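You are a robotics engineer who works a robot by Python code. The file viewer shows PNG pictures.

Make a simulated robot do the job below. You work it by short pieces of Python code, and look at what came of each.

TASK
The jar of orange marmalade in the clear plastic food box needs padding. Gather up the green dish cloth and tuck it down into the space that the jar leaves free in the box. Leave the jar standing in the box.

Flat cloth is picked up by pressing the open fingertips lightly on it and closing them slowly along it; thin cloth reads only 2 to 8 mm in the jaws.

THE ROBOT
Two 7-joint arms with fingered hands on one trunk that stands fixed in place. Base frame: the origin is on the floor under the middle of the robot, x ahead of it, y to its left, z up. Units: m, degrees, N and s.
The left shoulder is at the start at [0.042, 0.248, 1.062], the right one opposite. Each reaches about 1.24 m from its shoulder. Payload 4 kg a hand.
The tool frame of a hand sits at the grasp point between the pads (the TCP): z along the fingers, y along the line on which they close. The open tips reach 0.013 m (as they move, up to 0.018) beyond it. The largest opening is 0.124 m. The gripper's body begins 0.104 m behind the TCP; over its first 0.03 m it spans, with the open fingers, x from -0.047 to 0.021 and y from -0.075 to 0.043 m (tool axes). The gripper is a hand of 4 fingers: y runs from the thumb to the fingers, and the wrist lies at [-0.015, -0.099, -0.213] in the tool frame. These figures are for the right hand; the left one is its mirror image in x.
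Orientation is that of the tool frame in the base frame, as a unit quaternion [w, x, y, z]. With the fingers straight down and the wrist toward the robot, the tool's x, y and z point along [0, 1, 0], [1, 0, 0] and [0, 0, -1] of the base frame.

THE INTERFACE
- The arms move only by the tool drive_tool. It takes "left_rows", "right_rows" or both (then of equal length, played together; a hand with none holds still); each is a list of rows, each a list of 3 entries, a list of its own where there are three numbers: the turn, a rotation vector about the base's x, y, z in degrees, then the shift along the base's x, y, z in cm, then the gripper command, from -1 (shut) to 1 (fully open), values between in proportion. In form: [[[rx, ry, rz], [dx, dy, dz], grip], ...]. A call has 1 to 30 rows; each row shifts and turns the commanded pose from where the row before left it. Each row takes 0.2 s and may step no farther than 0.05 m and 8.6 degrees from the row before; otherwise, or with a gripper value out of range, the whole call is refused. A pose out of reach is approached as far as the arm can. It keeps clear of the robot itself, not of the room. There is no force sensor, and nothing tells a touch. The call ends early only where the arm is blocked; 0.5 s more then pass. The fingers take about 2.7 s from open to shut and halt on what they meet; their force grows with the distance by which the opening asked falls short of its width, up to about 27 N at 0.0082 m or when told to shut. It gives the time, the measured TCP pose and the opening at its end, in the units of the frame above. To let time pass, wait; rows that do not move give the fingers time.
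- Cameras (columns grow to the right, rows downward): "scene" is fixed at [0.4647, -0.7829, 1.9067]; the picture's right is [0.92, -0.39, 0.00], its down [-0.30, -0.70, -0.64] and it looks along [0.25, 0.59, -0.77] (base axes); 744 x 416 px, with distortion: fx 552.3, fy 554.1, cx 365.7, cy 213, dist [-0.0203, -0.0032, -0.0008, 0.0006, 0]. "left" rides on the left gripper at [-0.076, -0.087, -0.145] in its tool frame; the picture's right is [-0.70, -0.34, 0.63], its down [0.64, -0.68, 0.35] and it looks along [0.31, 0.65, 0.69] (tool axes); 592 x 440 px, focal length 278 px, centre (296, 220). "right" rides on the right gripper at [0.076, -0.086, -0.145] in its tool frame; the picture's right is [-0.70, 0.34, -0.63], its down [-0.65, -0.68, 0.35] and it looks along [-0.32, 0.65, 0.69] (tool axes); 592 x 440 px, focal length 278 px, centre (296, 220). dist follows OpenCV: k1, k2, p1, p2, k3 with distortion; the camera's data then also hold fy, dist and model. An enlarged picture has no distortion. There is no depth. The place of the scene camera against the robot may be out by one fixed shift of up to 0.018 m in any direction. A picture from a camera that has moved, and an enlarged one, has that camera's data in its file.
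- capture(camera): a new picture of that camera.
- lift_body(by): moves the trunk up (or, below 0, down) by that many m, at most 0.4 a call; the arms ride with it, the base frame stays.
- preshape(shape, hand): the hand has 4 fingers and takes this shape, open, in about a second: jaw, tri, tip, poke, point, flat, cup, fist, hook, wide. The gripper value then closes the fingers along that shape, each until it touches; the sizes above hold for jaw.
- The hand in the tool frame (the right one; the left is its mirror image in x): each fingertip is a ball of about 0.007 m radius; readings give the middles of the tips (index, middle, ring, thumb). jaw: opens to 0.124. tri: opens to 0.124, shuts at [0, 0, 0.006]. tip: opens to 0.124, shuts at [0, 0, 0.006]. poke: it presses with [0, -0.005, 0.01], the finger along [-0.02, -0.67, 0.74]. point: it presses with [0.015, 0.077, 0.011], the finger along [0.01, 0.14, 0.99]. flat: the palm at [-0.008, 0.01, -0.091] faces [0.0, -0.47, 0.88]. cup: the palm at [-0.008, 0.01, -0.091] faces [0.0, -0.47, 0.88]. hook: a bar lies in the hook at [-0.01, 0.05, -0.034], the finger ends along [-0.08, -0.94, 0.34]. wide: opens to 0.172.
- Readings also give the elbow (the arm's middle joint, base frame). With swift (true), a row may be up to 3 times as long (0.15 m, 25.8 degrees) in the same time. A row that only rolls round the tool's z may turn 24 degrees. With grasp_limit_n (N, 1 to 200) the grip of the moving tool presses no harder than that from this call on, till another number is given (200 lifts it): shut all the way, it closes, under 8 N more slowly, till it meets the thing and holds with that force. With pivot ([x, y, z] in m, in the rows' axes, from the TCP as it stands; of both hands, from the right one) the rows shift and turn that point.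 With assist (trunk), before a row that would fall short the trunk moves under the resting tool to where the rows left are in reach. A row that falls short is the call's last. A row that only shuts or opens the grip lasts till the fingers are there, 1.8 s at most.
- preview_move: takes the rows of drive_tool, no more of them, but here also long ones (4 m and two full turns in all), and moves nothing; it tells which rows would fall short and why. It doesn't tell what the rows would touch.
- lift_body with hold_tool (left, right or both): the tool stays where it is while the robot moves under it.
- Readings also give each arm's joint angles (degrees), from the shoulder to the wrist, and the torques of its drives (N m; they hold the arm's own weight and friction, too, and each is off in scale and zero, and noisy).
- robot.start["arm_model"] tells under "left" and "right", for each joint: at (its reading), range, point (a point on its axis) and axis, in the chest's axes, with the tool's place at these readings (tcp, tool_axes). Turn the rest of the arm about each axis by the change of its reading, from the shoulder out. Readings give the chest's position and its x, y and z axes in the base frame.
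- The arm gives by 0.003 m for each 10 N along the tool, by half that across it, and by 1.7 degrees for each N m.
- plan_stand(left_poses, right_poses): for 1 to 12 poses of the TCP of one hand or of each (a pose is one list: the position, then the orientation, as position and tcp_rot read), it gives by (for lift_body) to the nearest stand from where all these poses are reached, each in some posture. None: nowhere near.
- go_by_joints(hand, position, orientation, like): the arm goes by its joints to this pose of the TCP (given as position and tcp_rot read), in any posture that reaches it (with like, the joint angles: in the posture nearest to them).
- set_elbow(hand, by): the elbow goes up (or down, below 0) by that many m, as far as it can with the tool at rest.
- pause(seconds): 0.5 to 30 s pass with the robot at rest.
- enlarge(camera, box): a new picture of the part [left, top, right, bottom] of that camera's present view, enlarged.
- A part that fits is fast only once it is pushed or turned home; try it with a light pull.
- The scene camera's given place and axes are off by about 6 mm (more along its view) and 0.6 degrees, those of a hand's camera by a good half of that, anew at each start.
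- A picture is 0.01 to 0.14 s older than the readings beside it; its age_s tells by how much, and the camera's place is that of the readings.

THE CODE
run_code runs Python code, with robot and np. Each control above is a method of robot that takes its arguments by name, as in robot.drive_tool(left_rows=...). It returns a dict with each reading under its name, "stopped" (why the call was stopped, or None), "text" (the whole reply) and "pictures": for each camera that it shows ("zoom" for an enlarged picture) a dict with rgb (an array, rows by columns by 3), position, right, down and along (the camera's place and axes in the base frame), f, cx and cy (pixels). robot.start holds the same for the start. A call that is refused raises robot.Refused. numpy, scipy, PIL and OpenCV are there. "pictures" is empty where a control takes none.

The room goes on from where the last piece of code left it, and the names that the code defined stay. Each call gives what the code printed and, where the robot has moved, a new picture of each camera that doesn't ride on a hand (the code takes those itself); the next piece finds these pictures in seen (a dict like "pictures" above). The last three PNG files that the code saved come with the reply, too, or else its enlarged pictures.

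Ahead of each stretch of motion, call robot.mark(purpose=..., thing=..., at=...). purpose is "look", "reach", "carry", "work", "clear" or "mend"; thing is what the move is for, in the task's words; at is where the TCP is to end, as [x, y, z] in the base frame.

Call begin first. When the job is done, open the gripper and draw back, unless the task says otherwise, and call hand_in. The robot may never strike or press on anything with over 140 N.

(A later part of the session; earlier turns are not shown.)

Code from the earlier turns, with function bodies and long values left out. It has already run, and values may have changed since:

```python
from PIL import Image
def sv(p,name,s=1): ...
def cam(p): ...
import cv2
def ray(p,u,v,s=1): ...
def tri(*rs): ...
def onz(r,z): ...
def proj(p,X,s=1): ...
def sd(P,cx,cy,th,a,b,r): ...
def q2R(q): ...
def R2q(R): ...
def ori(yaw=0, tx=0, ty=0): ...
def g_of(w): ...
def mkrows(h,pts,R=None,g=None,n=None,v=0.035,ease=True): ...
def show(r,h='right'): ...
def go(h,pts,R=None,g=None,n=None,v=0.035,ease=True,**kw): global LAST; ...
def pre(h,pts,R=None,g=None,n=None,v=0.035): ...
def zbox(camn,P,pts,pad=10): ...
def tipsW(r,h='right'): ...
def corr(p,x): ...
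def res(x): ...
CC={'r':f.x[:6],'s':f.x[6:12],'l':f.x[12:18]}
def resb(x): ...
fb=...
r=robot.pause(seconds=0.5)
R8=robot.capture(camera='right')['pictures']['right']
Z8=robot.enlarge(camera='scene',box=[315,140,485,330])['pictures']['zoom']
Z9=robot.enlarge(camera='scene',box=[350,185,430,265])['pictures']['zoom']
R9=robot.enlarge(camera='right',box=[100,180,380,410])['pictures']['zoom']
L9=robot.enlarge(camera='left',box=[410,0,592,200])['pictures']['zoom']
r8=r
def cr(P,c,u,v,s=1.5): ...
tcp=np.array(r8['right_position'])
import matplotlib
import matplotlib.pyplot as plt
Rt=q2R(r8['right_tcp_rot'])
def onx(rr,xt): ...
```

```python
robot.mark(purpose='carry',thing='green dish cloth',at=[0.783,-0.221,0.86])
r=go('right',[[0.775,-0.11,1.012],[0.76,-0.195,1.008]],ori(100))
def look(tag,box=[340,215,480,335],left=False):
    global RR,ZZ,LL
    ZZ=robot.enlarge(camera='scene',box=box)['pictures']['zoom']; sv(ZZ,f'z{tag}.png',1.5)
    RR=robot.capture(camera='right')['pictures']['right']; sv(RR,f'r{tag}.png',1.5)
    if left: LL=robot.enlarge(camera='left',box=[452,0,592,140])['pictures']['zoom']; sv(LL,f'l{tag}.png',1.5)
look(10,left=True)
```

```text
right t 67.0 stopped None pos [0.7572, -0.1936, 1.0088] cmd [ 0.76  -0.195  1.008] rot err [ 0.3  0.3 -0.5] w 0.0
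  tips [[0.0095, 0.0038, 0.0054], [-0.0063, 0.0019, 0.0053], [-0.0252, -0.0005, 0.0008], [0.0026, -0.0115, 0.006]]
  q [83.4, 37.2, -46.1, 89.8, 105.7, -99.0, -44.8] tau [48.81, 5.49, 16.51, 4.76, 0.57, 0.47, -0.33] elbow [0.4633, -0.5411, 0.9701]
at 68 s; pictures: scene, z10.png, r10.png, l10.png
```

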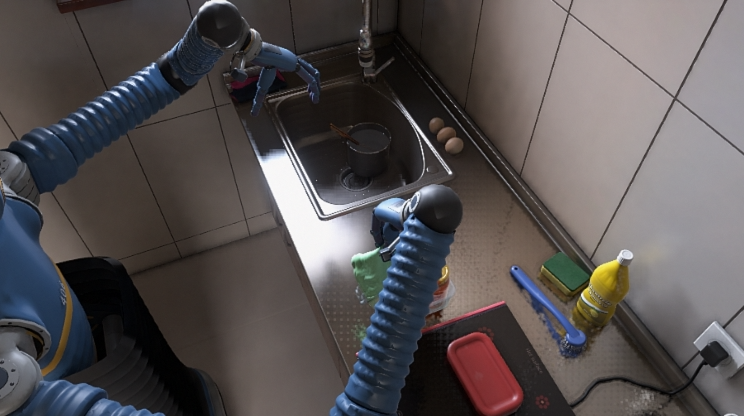

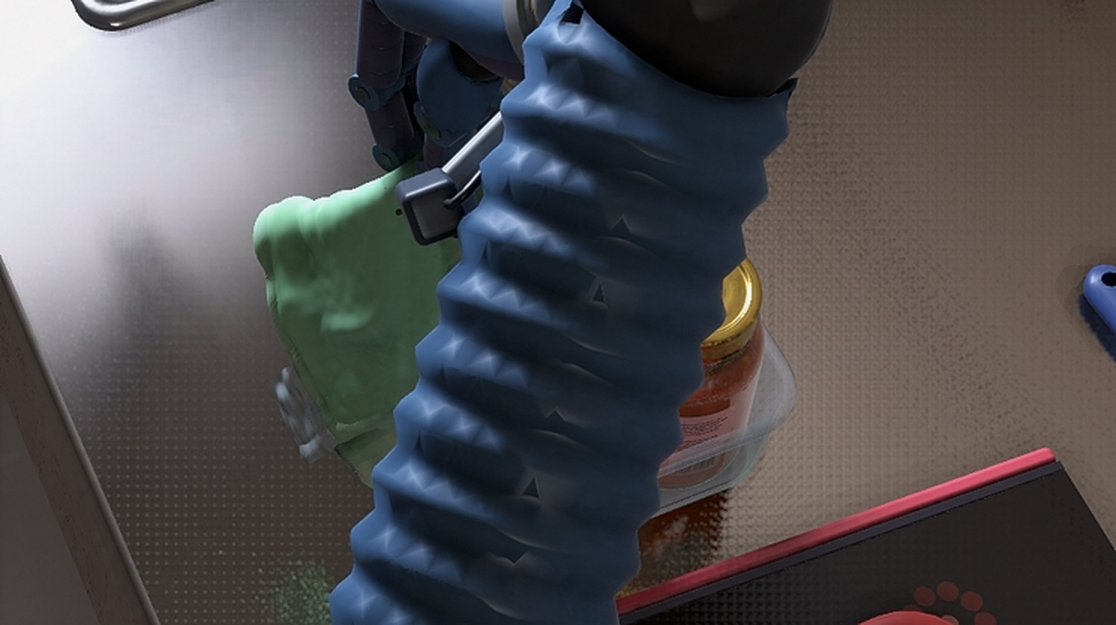

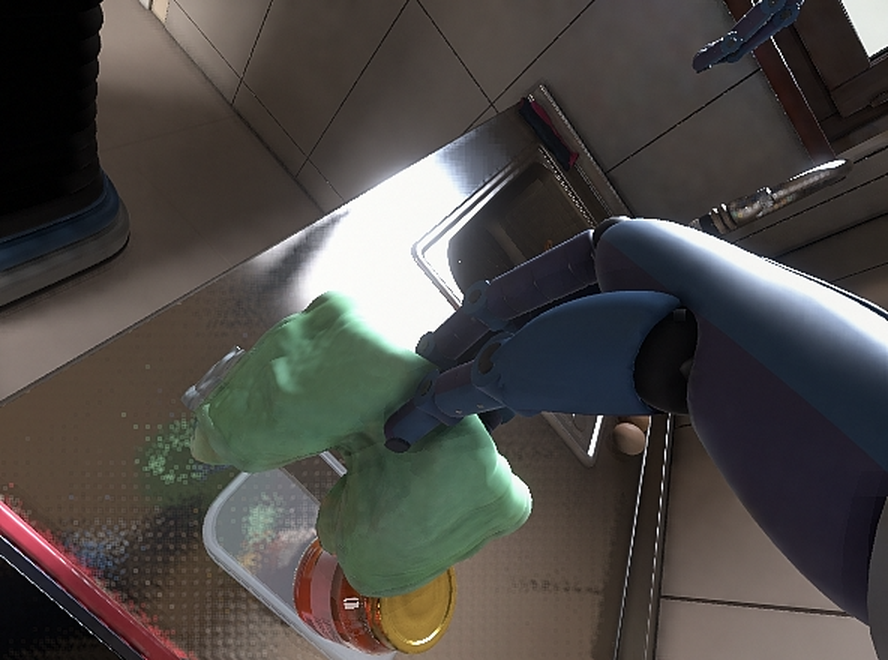

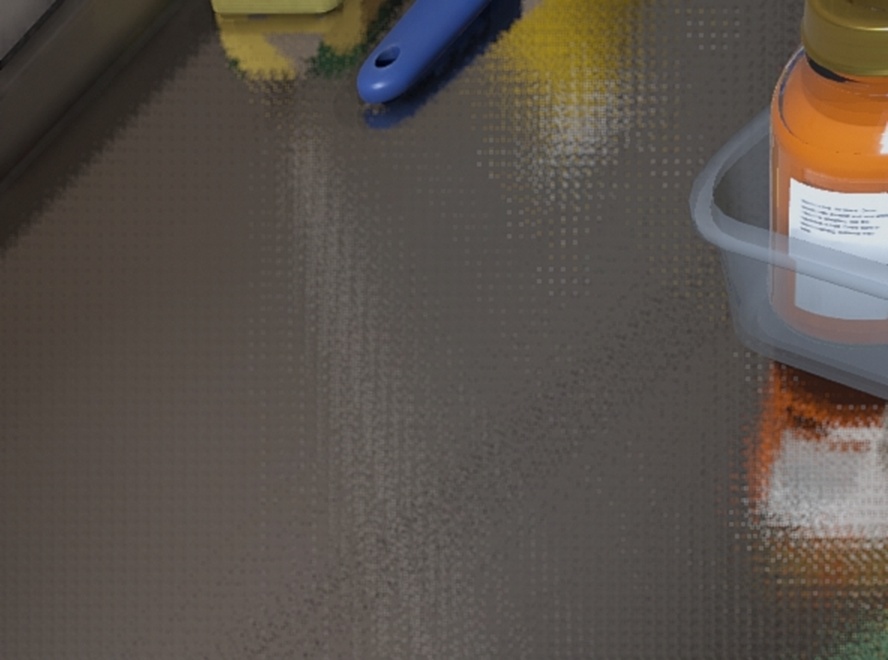

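```python
BOX=fb.x.copy()
def rimpts(B,inset=0,z=None,n=12):
    cx,cy,th,a,b,rr,zz=B;a-=inset;b-=inset;rr=max(rr-inset,0.005);P=[]
    for k,(sx,sy) in enumerate([(1,1),(-1,1),(-1,-1),(1,-1)]):
        for t in np.linspace(k*np.pi/2,(k+1)*np.pi/2,n):P.append([sx*(a-rr)+rr*np.cos(t),sy*(b-rr)+rr*np.sin(t)])
    P=np.array(P)@np.array([[np.cos(th),np.sin(th)],[-np.sin(th),np.cos(th)]])+[cx,cy]
    return np.c_[P,np.full(len(P),zz if z is None else z)]
def overlay(P,c,name,pts=None,s=1.5):
    im=cv2.resize(P['rgb'],None,fx=s,fy=s,interpolation=cv2.INTER_CUBIC).copy();Q=corr(P,CC[c])
    cv2.polylines(im,[proj(Q,rimpts(BOX),s).round().astype(np.int32)],True,(255,0,0),1)
    t=np.linspace(0,2*np.pi,40);J=np.c_[0.8566+0.029*np.cos(t),-0.22+0.029*np.sin(t),np.full(40,0.9144)]
    cv2.polylines(im,[proj(Q,J,s).round().astype(np.int32)],True,(255,0,0),1)
    if pts is not None:
        for i,u in enumerate(proj(Q,pts,s)):
            cv2.circle(im,tuple(int(a) for a in u),3,(255,255,0),-1);cv2.putText(im,str(i),(int(u[0])+4,int(u[1])),0,0.5,(255,255,0))
    Image.fromarray(im).save(name)
CL=np.array([[0.01,-0.09,-0.006],[-0.054,-0.066,-0.073],[-0.035,-0.055,-0.13],[0.037,0.06,-0.037],[0.008,0.076,-0.106],[-0.028,0.073,-0.118],[-0.047,0.028,-0.067],[-0.038,0.042,-0.146]])
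CLt=Rt.inv().apply(CL)
W=q2R(r['right_tcp_rot']).apply(CLt)+r['right_position'];print(W.round(3))
RB=robot.enlarge(camera='right',box=[100,180,400,440])['pictures']['zoom']
overlay(RB,'r','o1.png',W);overlay(ZZ,'s','o2.png',W)
```

```text
[[ 0.844 -0.169  1.002]
 [ 0.831 -0.236  0.935]
 [ 0.816 -0.218  0.878]
 [ 0.692 -0.167  0.972]
 [ 0.68  -0.198  0.903]
 [ 0.689 -0.233  0.891]
 [ 0.737 -0.244  0.942]
 [ 0.721 -0.237  0.863]]
at 68 s; pictures: o1.png, o2.png
```

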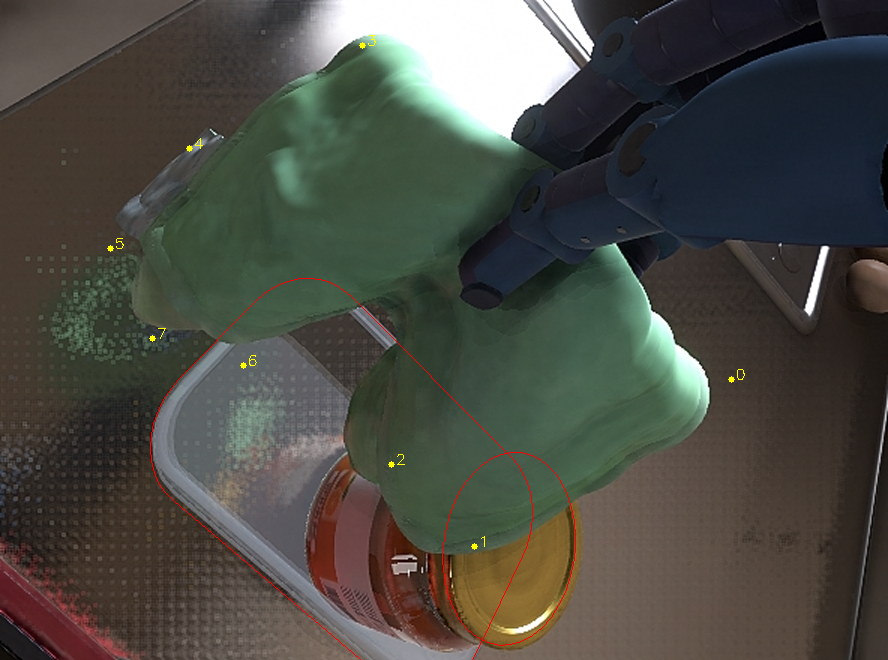

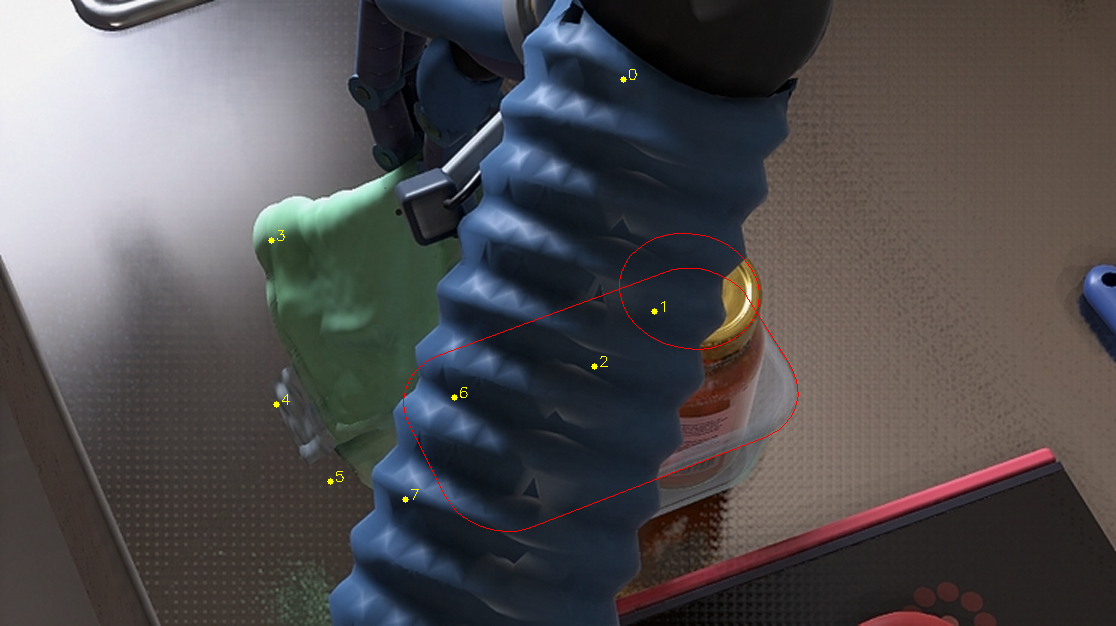

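```python
r=go('right',[[0.765,-0.197,0.982],[0.80,-0.198,0.98],[0.835,-0.198,0.985]],v=0.015)
r=robot.pause(seconds=0.5)
look(11,left=True)
```

```text
right t 70.2 stopped None pos [0.8327, -0.1956, 0.9849] cmd [ 0.835 -0.198  0.985] rot err [ 0.3  0.  -0. ] w 0.0
  tips [[0.0095, 0.0038, 0.0054], [-0.0063, 0.0019, 0.0053], [-0.0252, -0.0005, 0.0008], [0.0026, -0.0115, 0.006]]
  q [85.5, 32.4, -48.4, 76.7, 102.5, -99.9, -53.8] tau [54.01, 3.52, 15.87, 5.75, 0.5, 0.38, -0.4] elbow [0.4909, -0.5011, 0.9795]
at 71 s; pictures: scene, z11.png, r11.png, l11.png
```

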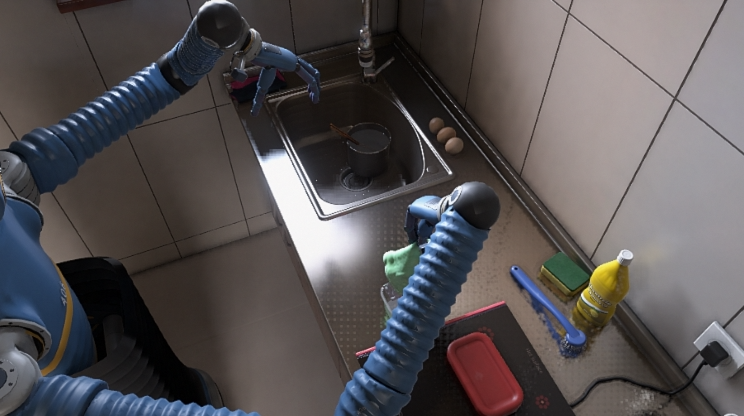

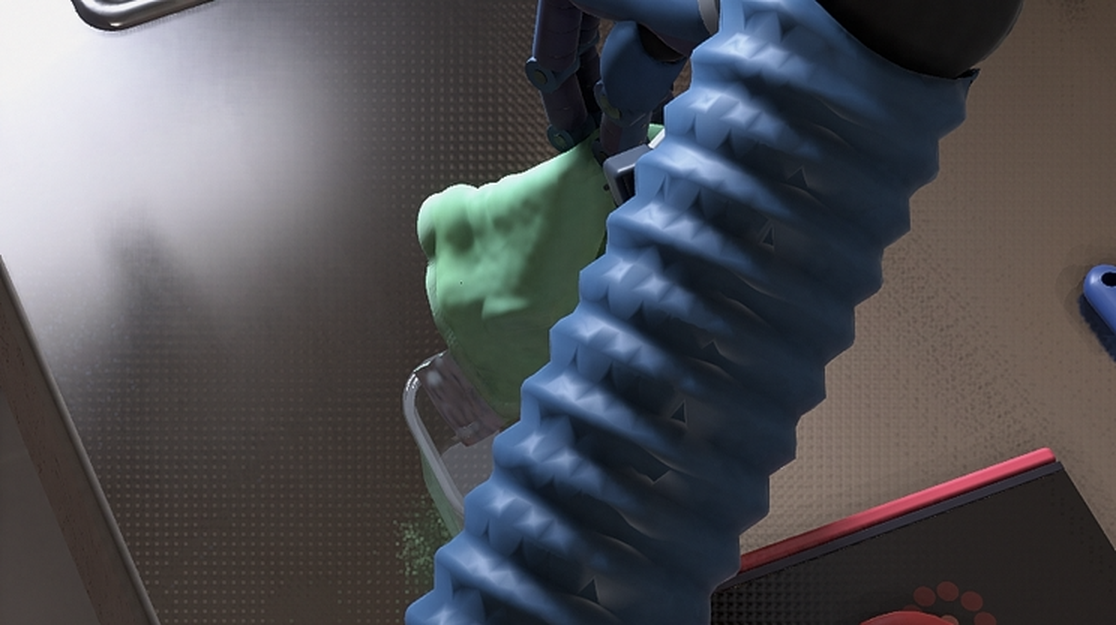

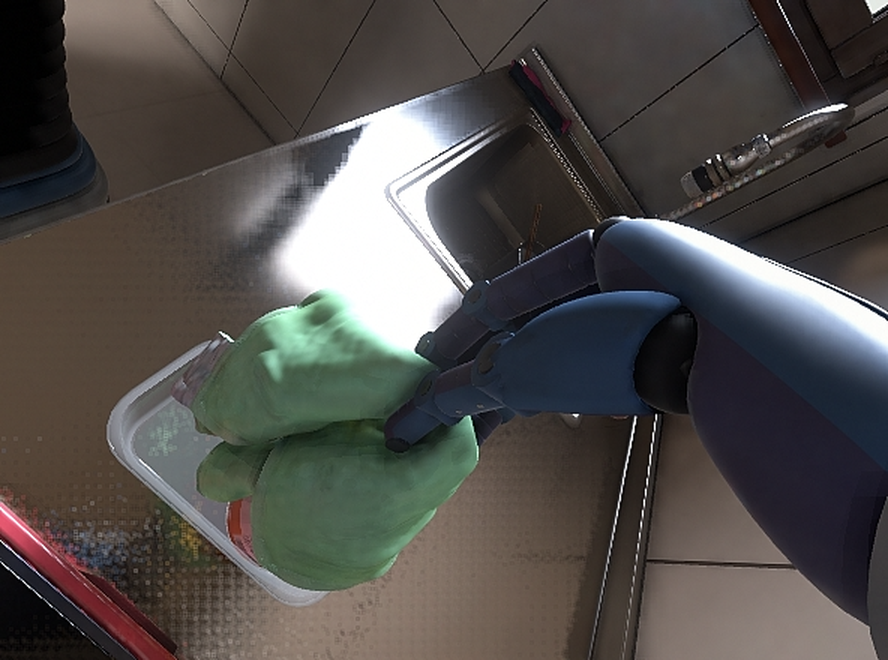

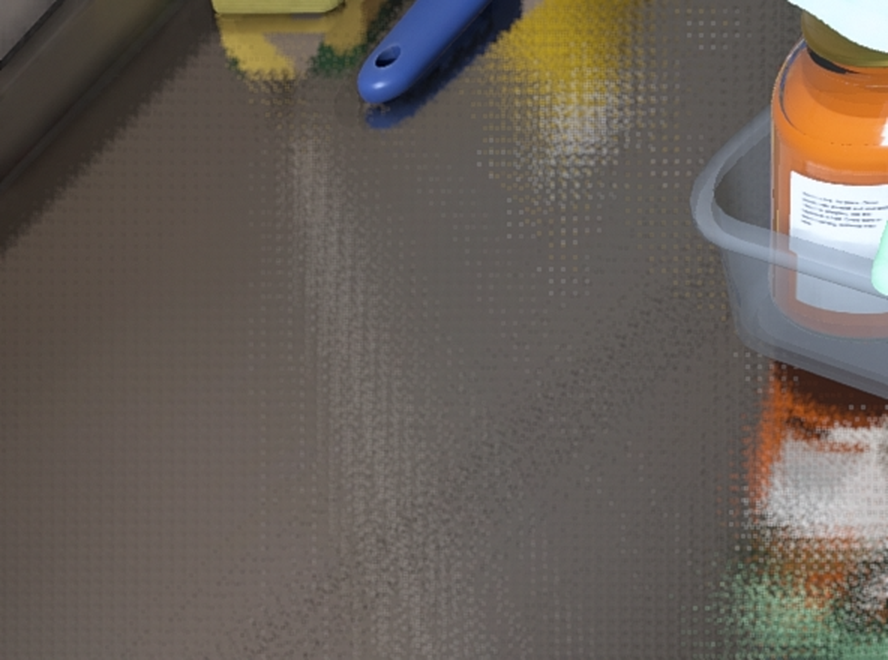

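```python
W=q2R(r['right_tcp_rot']).apply(CLt)+r['right_position'];print(W.round(3))
RB=robot.enlarge(camera='right',box=[60,180,330,420])['pictures']['zoom']
def bright(P,gam=0.7):
    Q=dict(P);Q['rgb']=(255*(P['rgb']/255.)**gam).astype(np.uint8);return Q
overlay(bright(RB),'r','o1.png',W);overlay(LL,'l','o2.png',W)
print(proj(corr(LL,CC['l']),W,1.5).round())
for z in [0.85,0.88,0.9,0.93,0.95]: print(onz(cr(LL,'l',878,270),z))
ZB=robot.enarge if False else robot.enlarge(camera='scene',box=[365,235,445,330])['pictures']['zoom'];overlay(bright(ZB),'s','o3.png',W)
```

```text
[[ 0.919 -0.17   0.979]
 [ 0.907 -0.237  0.912]
 [ 0.892 -0.22   0.855]
 [ 0.767 -0.169  0.948]
 [ 0.756 -0.2    0.879]
 [ 0.765 -0.235  0.867]
 [ 0.813 -0.246  0.918]
 [ 0.797 -0.24   0.839]]
[[ 540. -152.]
 [ 840. -138.]
 [ 815.  107.]
 [1223.   76.]
 [1353.  230.]
 [1463.  127.]
 [1327. -164.]
 [1268.  175.]]
[ 0.8395 -0.1859  0.85  ]
[ 0.8218 -0.1654  0.88  ]
[ 0.81   -0.1517  0.9   ]
[ 0.7923 -0.1312  0.93  ]
[ 0.7805 -0.1176  0.95  ]
at 71 s; pictures: o1.png, o2.png, o3.png
```

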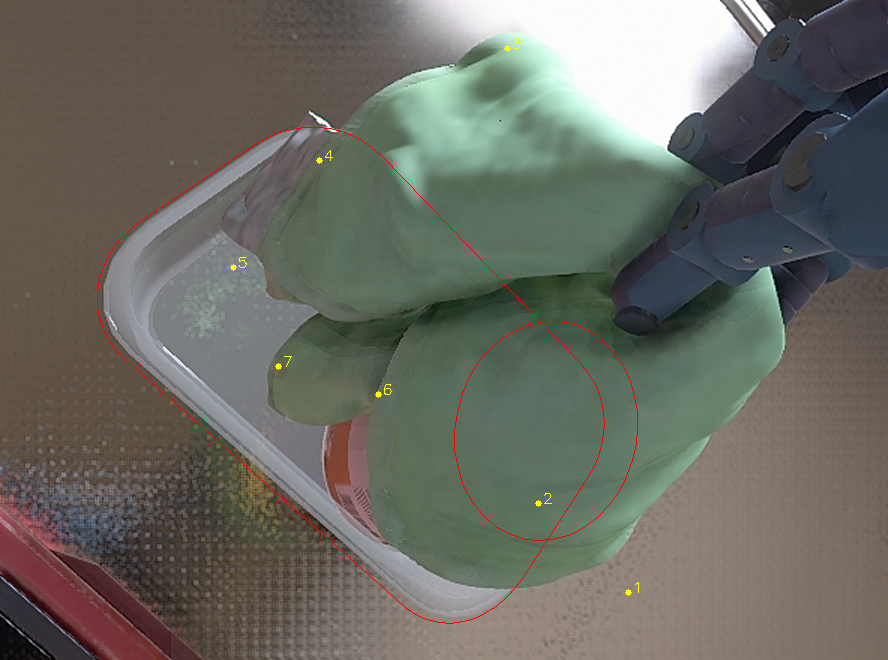

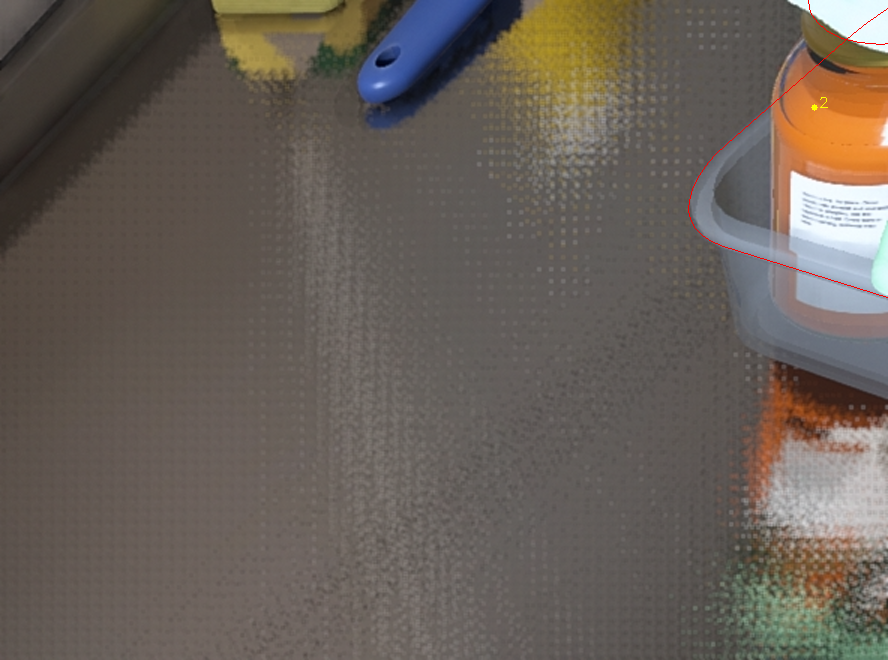

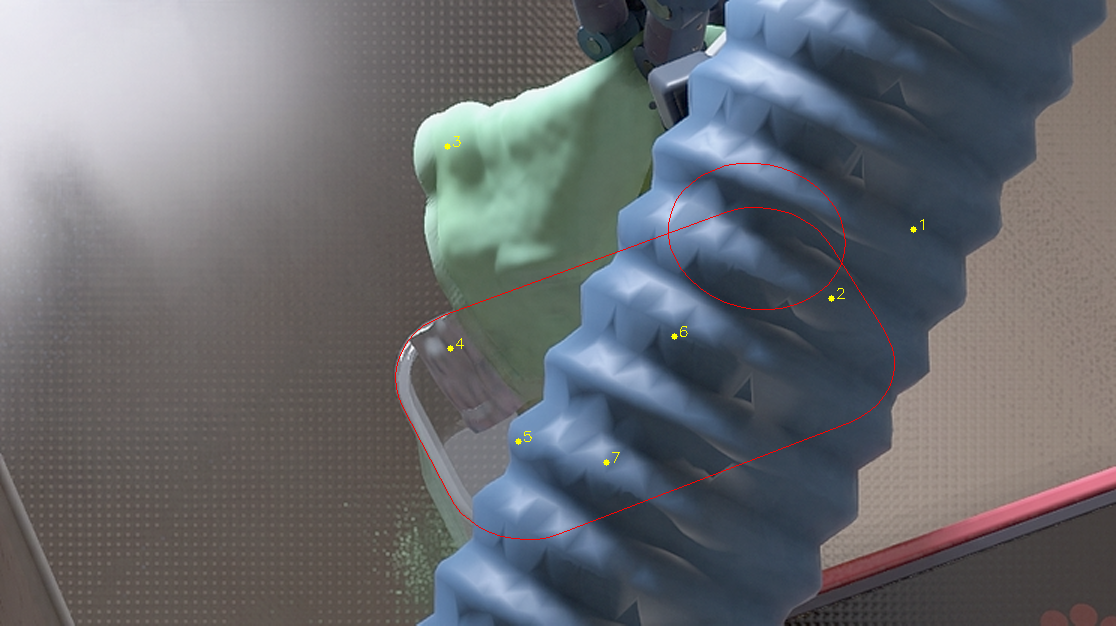

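```python
r=go('right',[[0.832,-0.222,0.982],[0.826,-0.226,0.955]],v=0.012)
def look(tag,left=True,pts=None):
    global RR,ZZ,LL
    ZZ=robot.enlarge(camera='scene',box=[355,235,470,335])['pictures']['zoom']; sv(bright(ZZ,0.8),f'z{tag}.png',1.5)
    RR=robot.capture(camera='right')['pictures']['right']; sv(bright(RR,0.8),f'r{tag}.png',1.5)
    if left: LL=robot.enlarge(camera='left',box=[472,0,592,110])['pictures']['zoom']; sv(LL,f'l{tag}.png',1)
look(12)
```

```text
right t 72.9 stopped None pos [0.8242, -0.2231, 0.9571] cmd [ 0.826 -0.226  0.955] rot err [ 0.2  0.  -0. ] w 0.0
  tips [[0.0095, 0.0038, 0.0054], [-0.0063, 0.0019, 0.0053], [-0.0252, -0.0005, 0.0008], [0.0026, -0.0115, 0.006]]
  q [82.5, 35.2, -47.4, 79.1, 102.2, -99.5, -55.4] tau [52.38, 4.71, 15.39, 5.35, 0.65, 0.39, -0.29] elbow [0.4725, -0.5278, 0.96]
at 73 s; pictures: scene, z12.png, r12.png, l12.png
```

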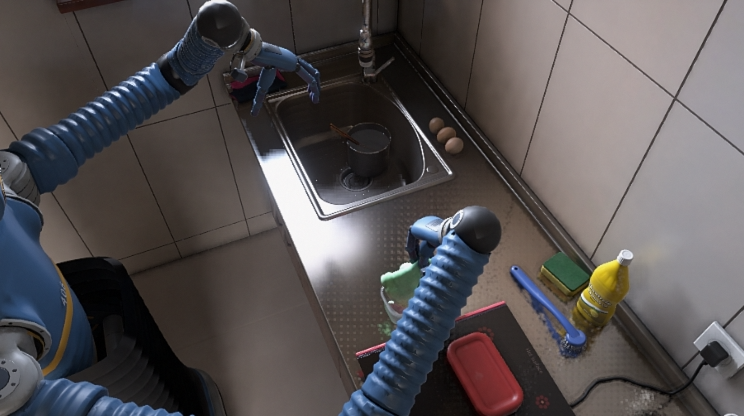

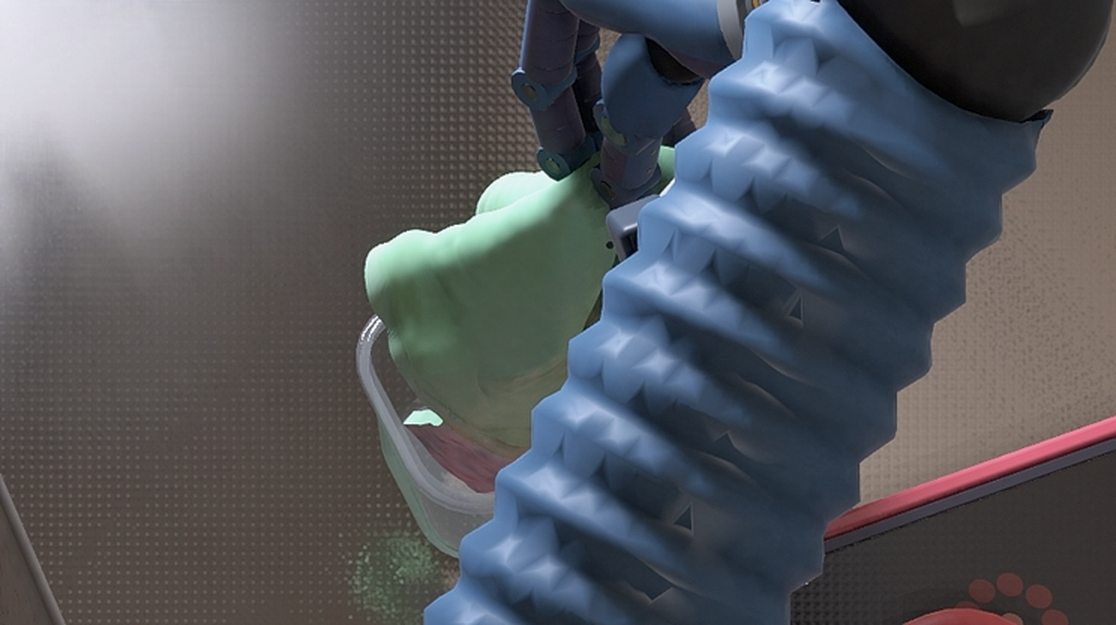

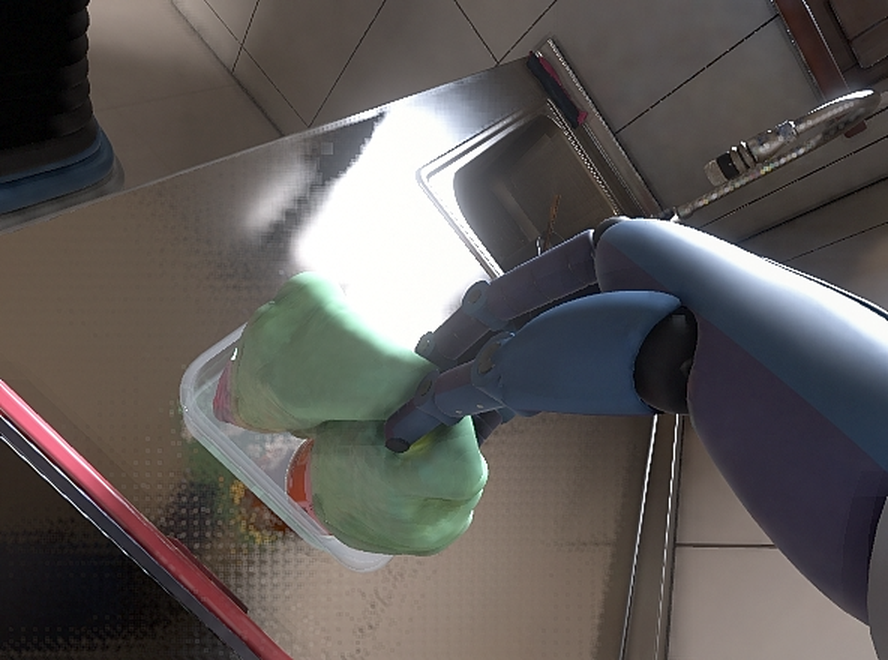

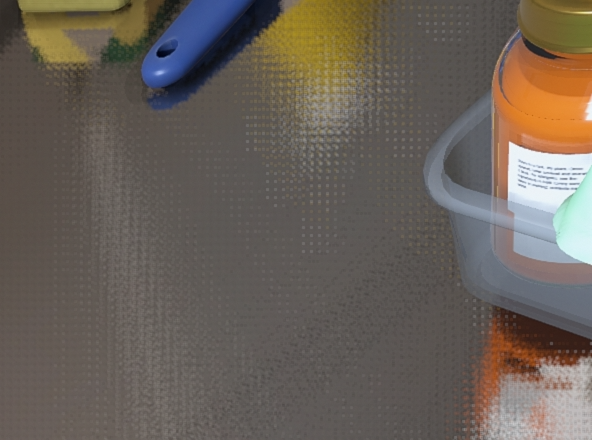

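```python
for z in [0.85,0.865,0.88,0.9,0.92]: print(z,onz(cr(LL,'l',570,255,1),z),onz(cr(ZZ,'s',495,180),z),onz(cr(ZZ,'s',375,265),z),onz(cr(ZZ,'s',420,415),z))
print(tri(cr(ZZ,'s',385,255),cr(RR,'r',305,275)),tri(cr(ZZ,'s',410,415),cr(RR,'r',234,355)),tri(cr(ZZ,'s',485,490),cr(RR,'r',216,418)))
RB=robot.enlarge(camera='right',box=[100,170,340,400])['pictures']['zoom'];overlay(bright(RB),'r','o1.png')
LB=robot.enlarge(camera='left',box=[532,0,592,90])['pictures']['zoom'];overlay(LB,'l','o2.png')
```

```text
0.85 [ 0.835  -0.1774  0.85  ] [ 0.8217 -0.1367  0.85  ] [ 0.765  -0.1535  0.85  ] [ 0.7536 -0.2174  0.85  ]
0.865 [ 0.8263 -0.1675  0.865 ] [ 0.8165 -0.1458  0.865 ] [ 0.7606 -0.1624  0.865 ] [ 0.7493 -0.2254  0.865 ]
0.88 [ 0.8176 -0.1575  0.88  ] [ 0.8112 -0.155   0.88  ] [ 0.7561 -0.1713  0.88  ] [ 0.745  -0.2334  0.88  ]
0.9 [ 0.8061 -0.1443  0.9   ] [ 0.8043 -0.1672  0.9   ] [ 0.7502 -0.1832  0.9   ] [ 0.7394 -0.244   0.9   ]
0.92 [ 0.7945 -0.131   0.92  ] [ 0.7973 -0.1793  0.92  ] [ 0.7443 -0.195   0.92  ] [ 0.7337 -0.2547  0.92  ]
(array([ 0.7446, -0.2027,  0.9317]), [0.0027, 0.0027]) (array([ 0.7483, -0.2232,  0.8586]), [0.0024, 0.0024]) (array([ 0.7685, -0.2454,  0.8301]), [0.0019, 0.0019])
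at 73 s; pictures: o1.png, o2.png
```

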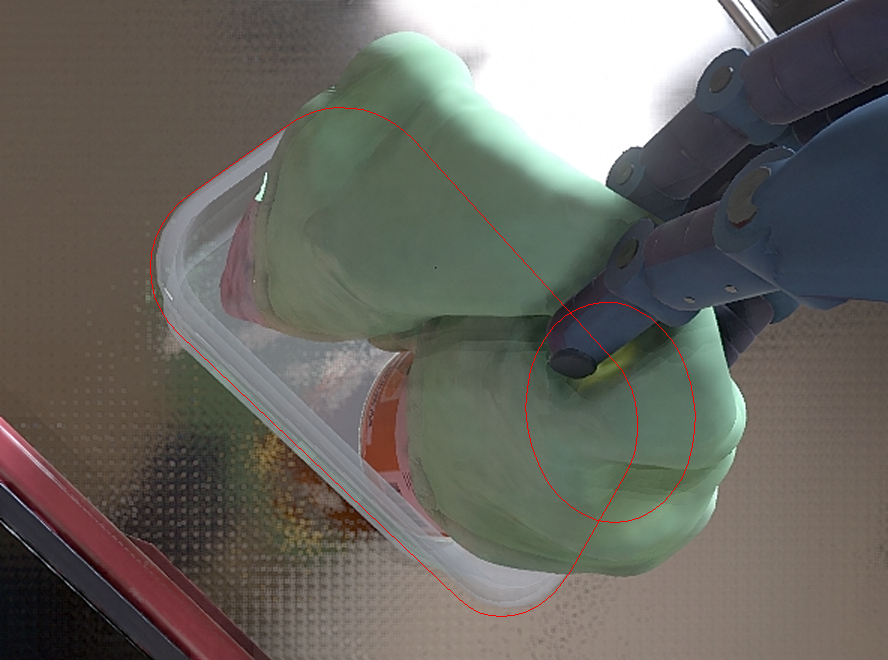

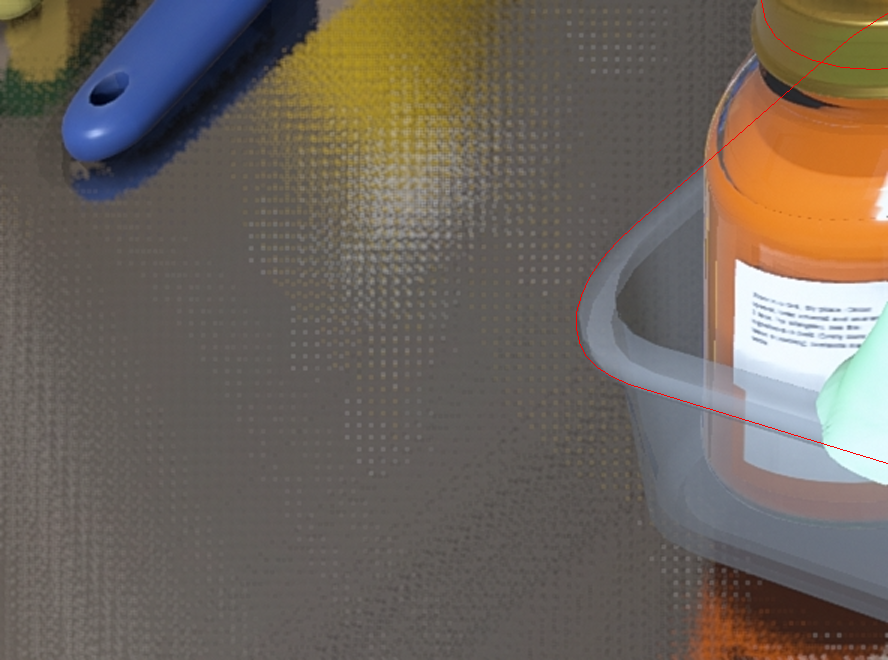

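```python
r=go('right',[[0.798,-0.234,0.943],[0.783,-0.237,0.918],[0.780,-0.235,0.885]],R=ori(92),v=0.012)
look(13)
```

```text
right t 75.8 stopped None pos [0.779, -0.2324, 0.8869] cmd [ 0.78  -0.235  0.885] rot err [ 0.2  0.2 -0.2] w 0.0
  tips [[0.0095, 0.0038, 0.0054], [-0.0063, 0.0019, 0.0053], [-0.0252, -0.0005, 0.0008], [0.0026, -0.0115, 0.006]]
  q [74.0, 41.7, -46.9, 90.6, 99.6, -90.8, -47.6] tau [48.39, 6.75, 18.09, 5.39, 0.51, 0.54, -0.24] elbow [0.4194, -0.5748, 0.9133]
at 76 s; pictures: scene, z13.png, r13.png, l13.png
```

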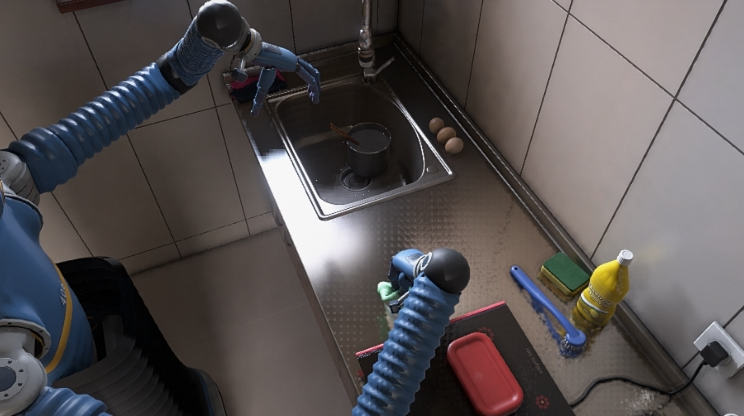

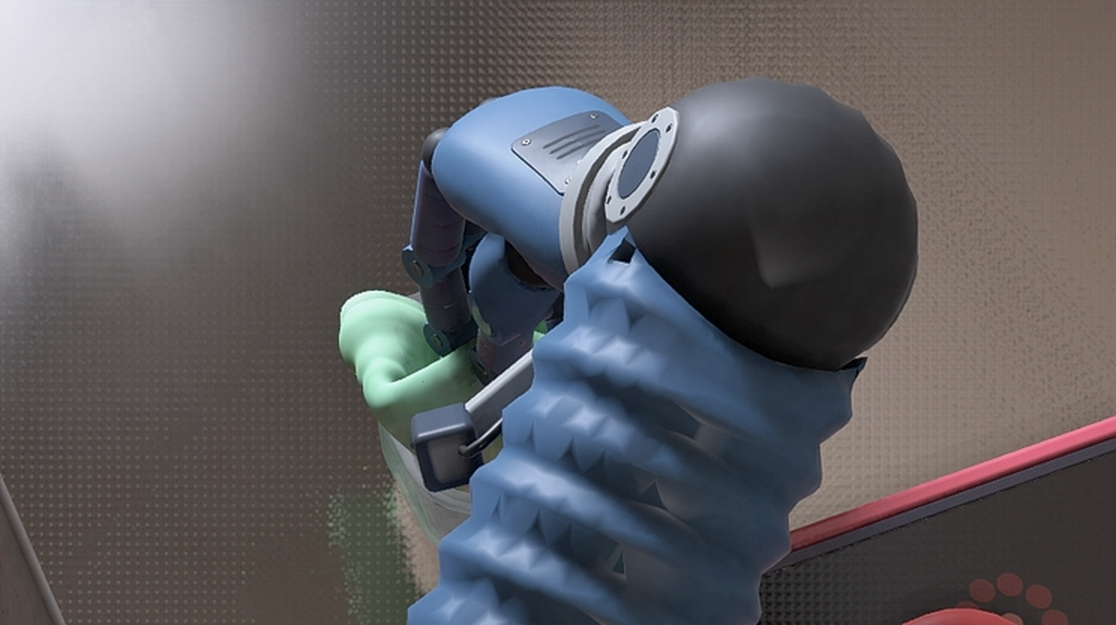

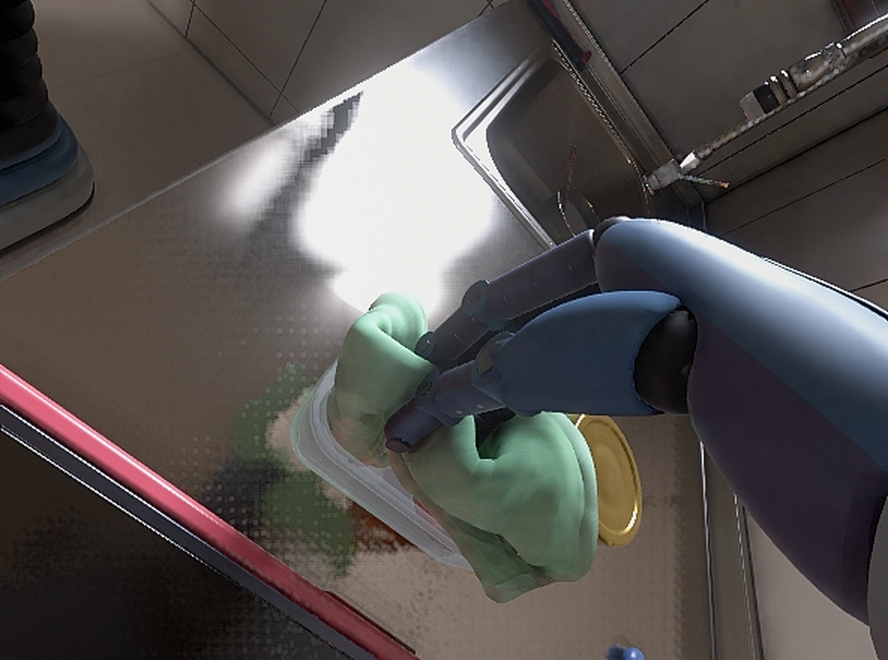

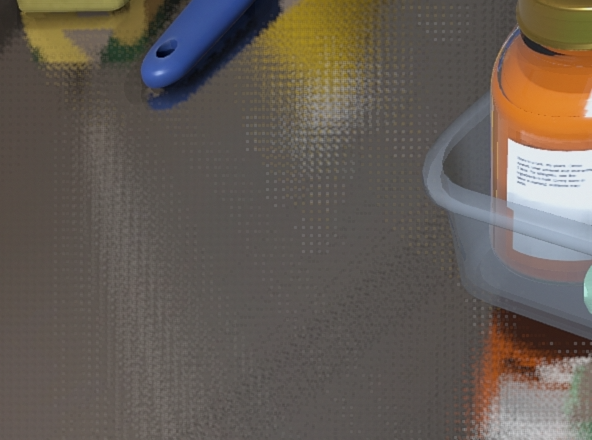

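```python
robot.mark(purpose='work',thing='green dish cloth',at=[0.779,-0.231,0.835])
r=go('right',[[0.779,-0.233,0.832]],R=ori(90),v=0.01)
look(14)
```

```text
right t 77.9 stopped None pos [0.7764, -0.2309, 0.8372] cmd [ 0.779 -0.233  0.832] rot err [ 0.2 -0.  -0.1] w 0.0
  tips [[0.0095, 0.0038, 0.0054], [-0.0063, 0.0019, 0.0053], [-0.0252, -0.0005, 0.0008], [0.0026, -0.0115, 0.006]]
  q [70.9, 42.7, -48.3, 91.8, 97.5, -86.5, -47.7] tau [38.52, 7.75, 11.13, 4.13, -0.2, -0.15, -0.47] elbow [0.4079, -0.5798, 0.8952]
at 78 s; pictures: scene, z14.png, r14.png, l14.png
```

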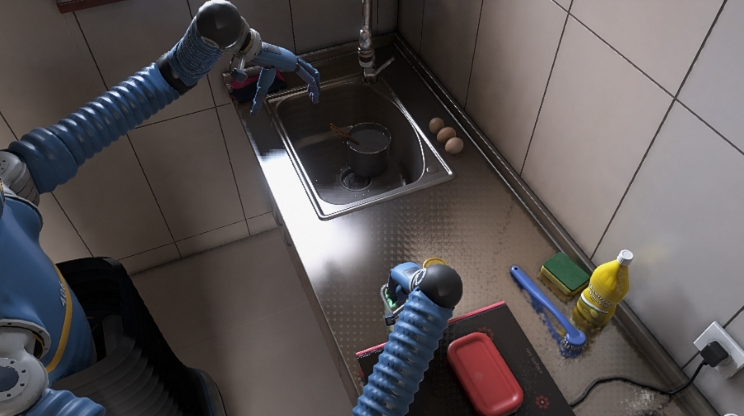

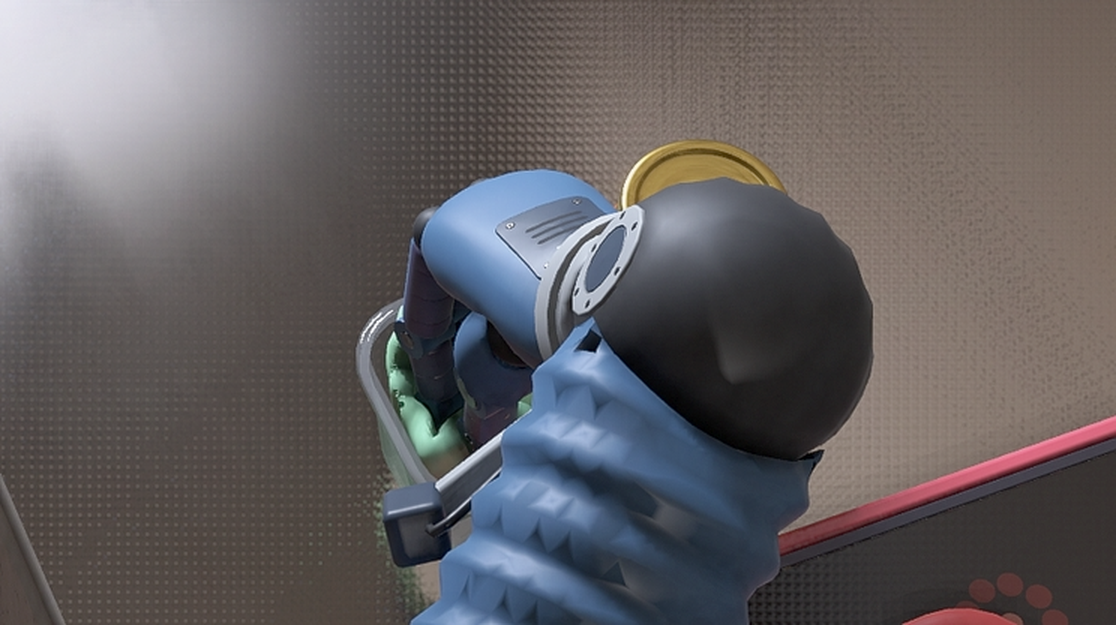

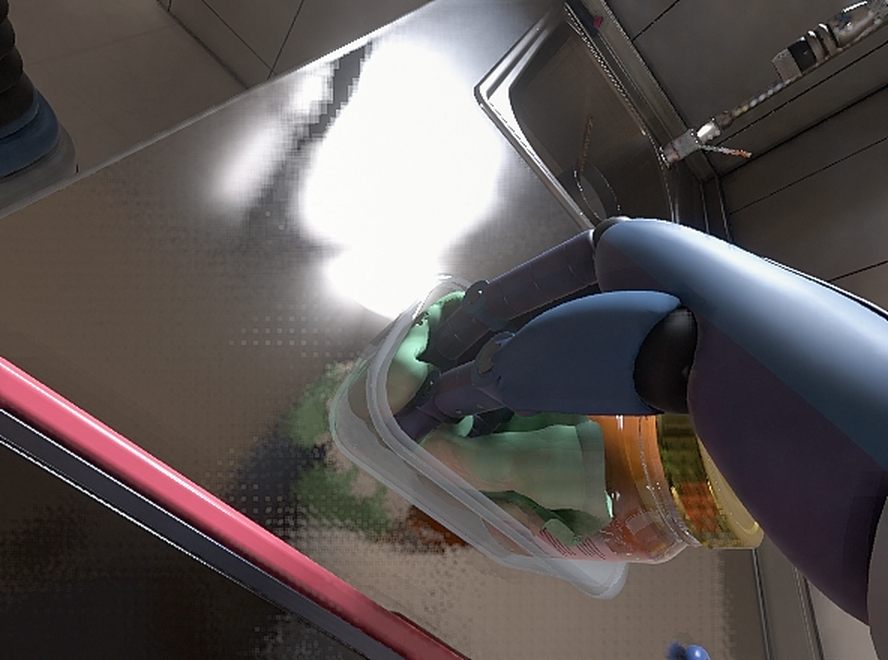

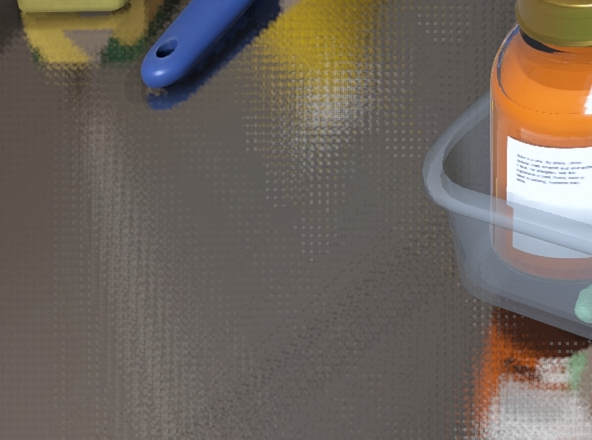

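```python
robot.mark(purpose='clear',thing='green dish cloth',at=[0.777,-0.226,0.92])
r=go('right',[[0.777,-0.229,0.842]],g=g_of(0.026),n=3,ease=False)
r=robot.drive_tool(right_rows=[[[0,0,0],[0,0,0],g_of(0.026)]]*3);show(r)
look(15,left=False)
```

```text
right t 78.9 stopped None pos [0.7736, -0.2281, 0.8446] cmd [ 0.777 -0.229  0.842] rot err [ 0.3  0.1 -0.3] w 0.0241
  tips [[0.0067, 0.0199, 0.0027], [-0.0101, 0.0186, 0.0016], [-0.0245, 0.0232, -0.0001], [-0.0005, -0.0108, 0.0073]]
  q [71.2, 42.6, -48.0, 92.3, 97.7, -86.7, -46.8] tau [42.69, 6.71, 14.99, 6.74, 0.63, 0.44, -0.36] elbow [0.4074, -0.5826, 0.8978]
right t 80.2 stopped None pos [0.7757, -0.2259, 0.8462] cmd [ 0.777 -0.229  0.842] rot err [ 1.3 -0.  -0.3] w 0.0214
  tips [[0.0071, 0.0191, 0.0045], [-0.0093, 0.0167, 0.0038], [-0.0252, 0.0218, -0.0004], [0.0005, -0.0154, 0.0072]]
  q [71.0, 42.6, -47.7, 92.2, 98.1, -86.2, -47.0] tau [42.21, 8.53, 13.61, 5.17, -0.08, -0.63, -0.38] elbow [0.4081, -0.5813, 0.8973]
at 80 s; pictures: scene, z15.png, r15.png
```

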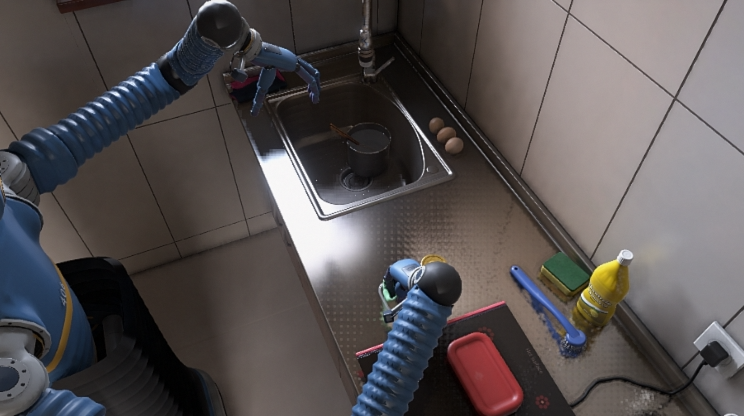

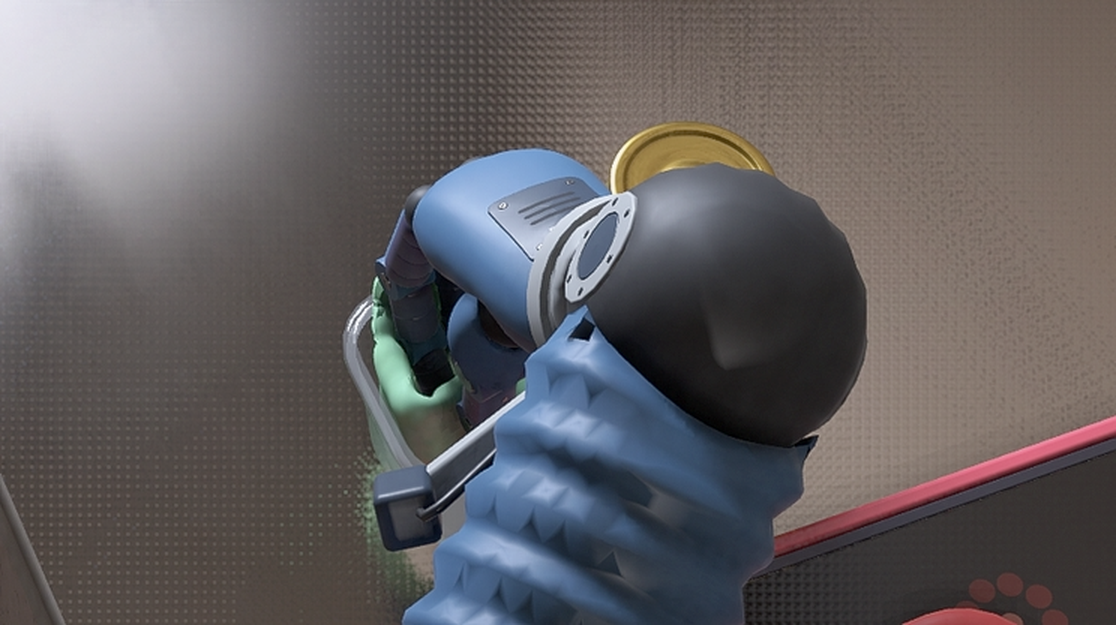

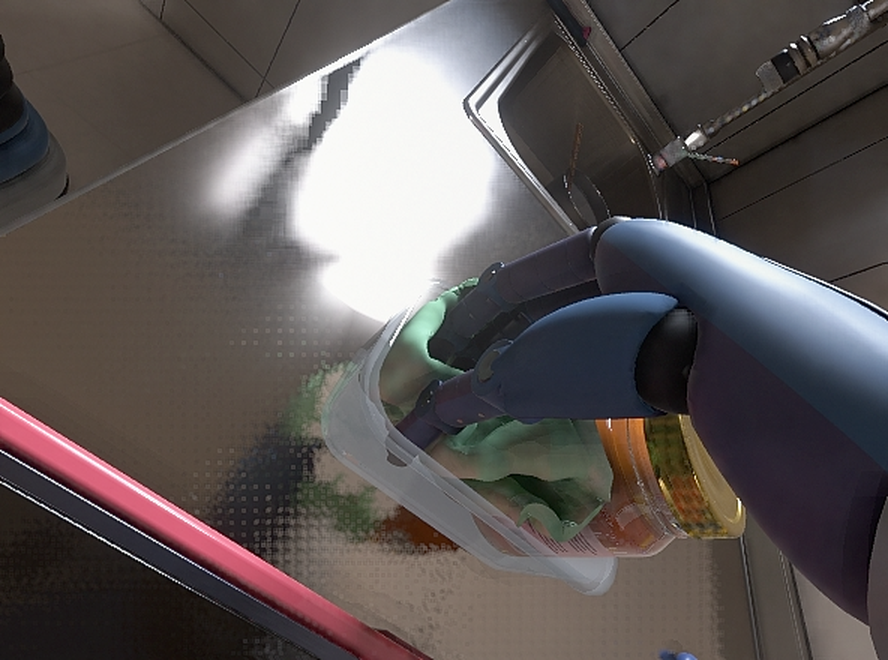

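```python
r=go('right',[[0.776,-0.229,0.878]],g=g_of(0.034),n=6)
look(16,left=False)
```

```text
right t 81.9 stopped None pos [0.7749, -0.2278, 0.8804] cmd [ 0.776 -0.229  0.878] rot err [ 0.2 -0.  -0.2] w 0.0161
  tips [[0.0071, 0.0119, 0.0035], [-0.0084, 0.0135, 0.0017], [-0.0259, 0.0152, -0.0001], [-0.0001, -0.007, 0.0087]]
  q [73.5, 42.2, -47.2, 92.3, 98.6, -89.0, -45.1] tau [46.67, 7.53, 17.56, 5.88, 0.52, 0.5, -0.19] elbow [0.4158, -0.5783, 0.9101]
at 82 s; pictures: scene, z16.png, r16.png
```

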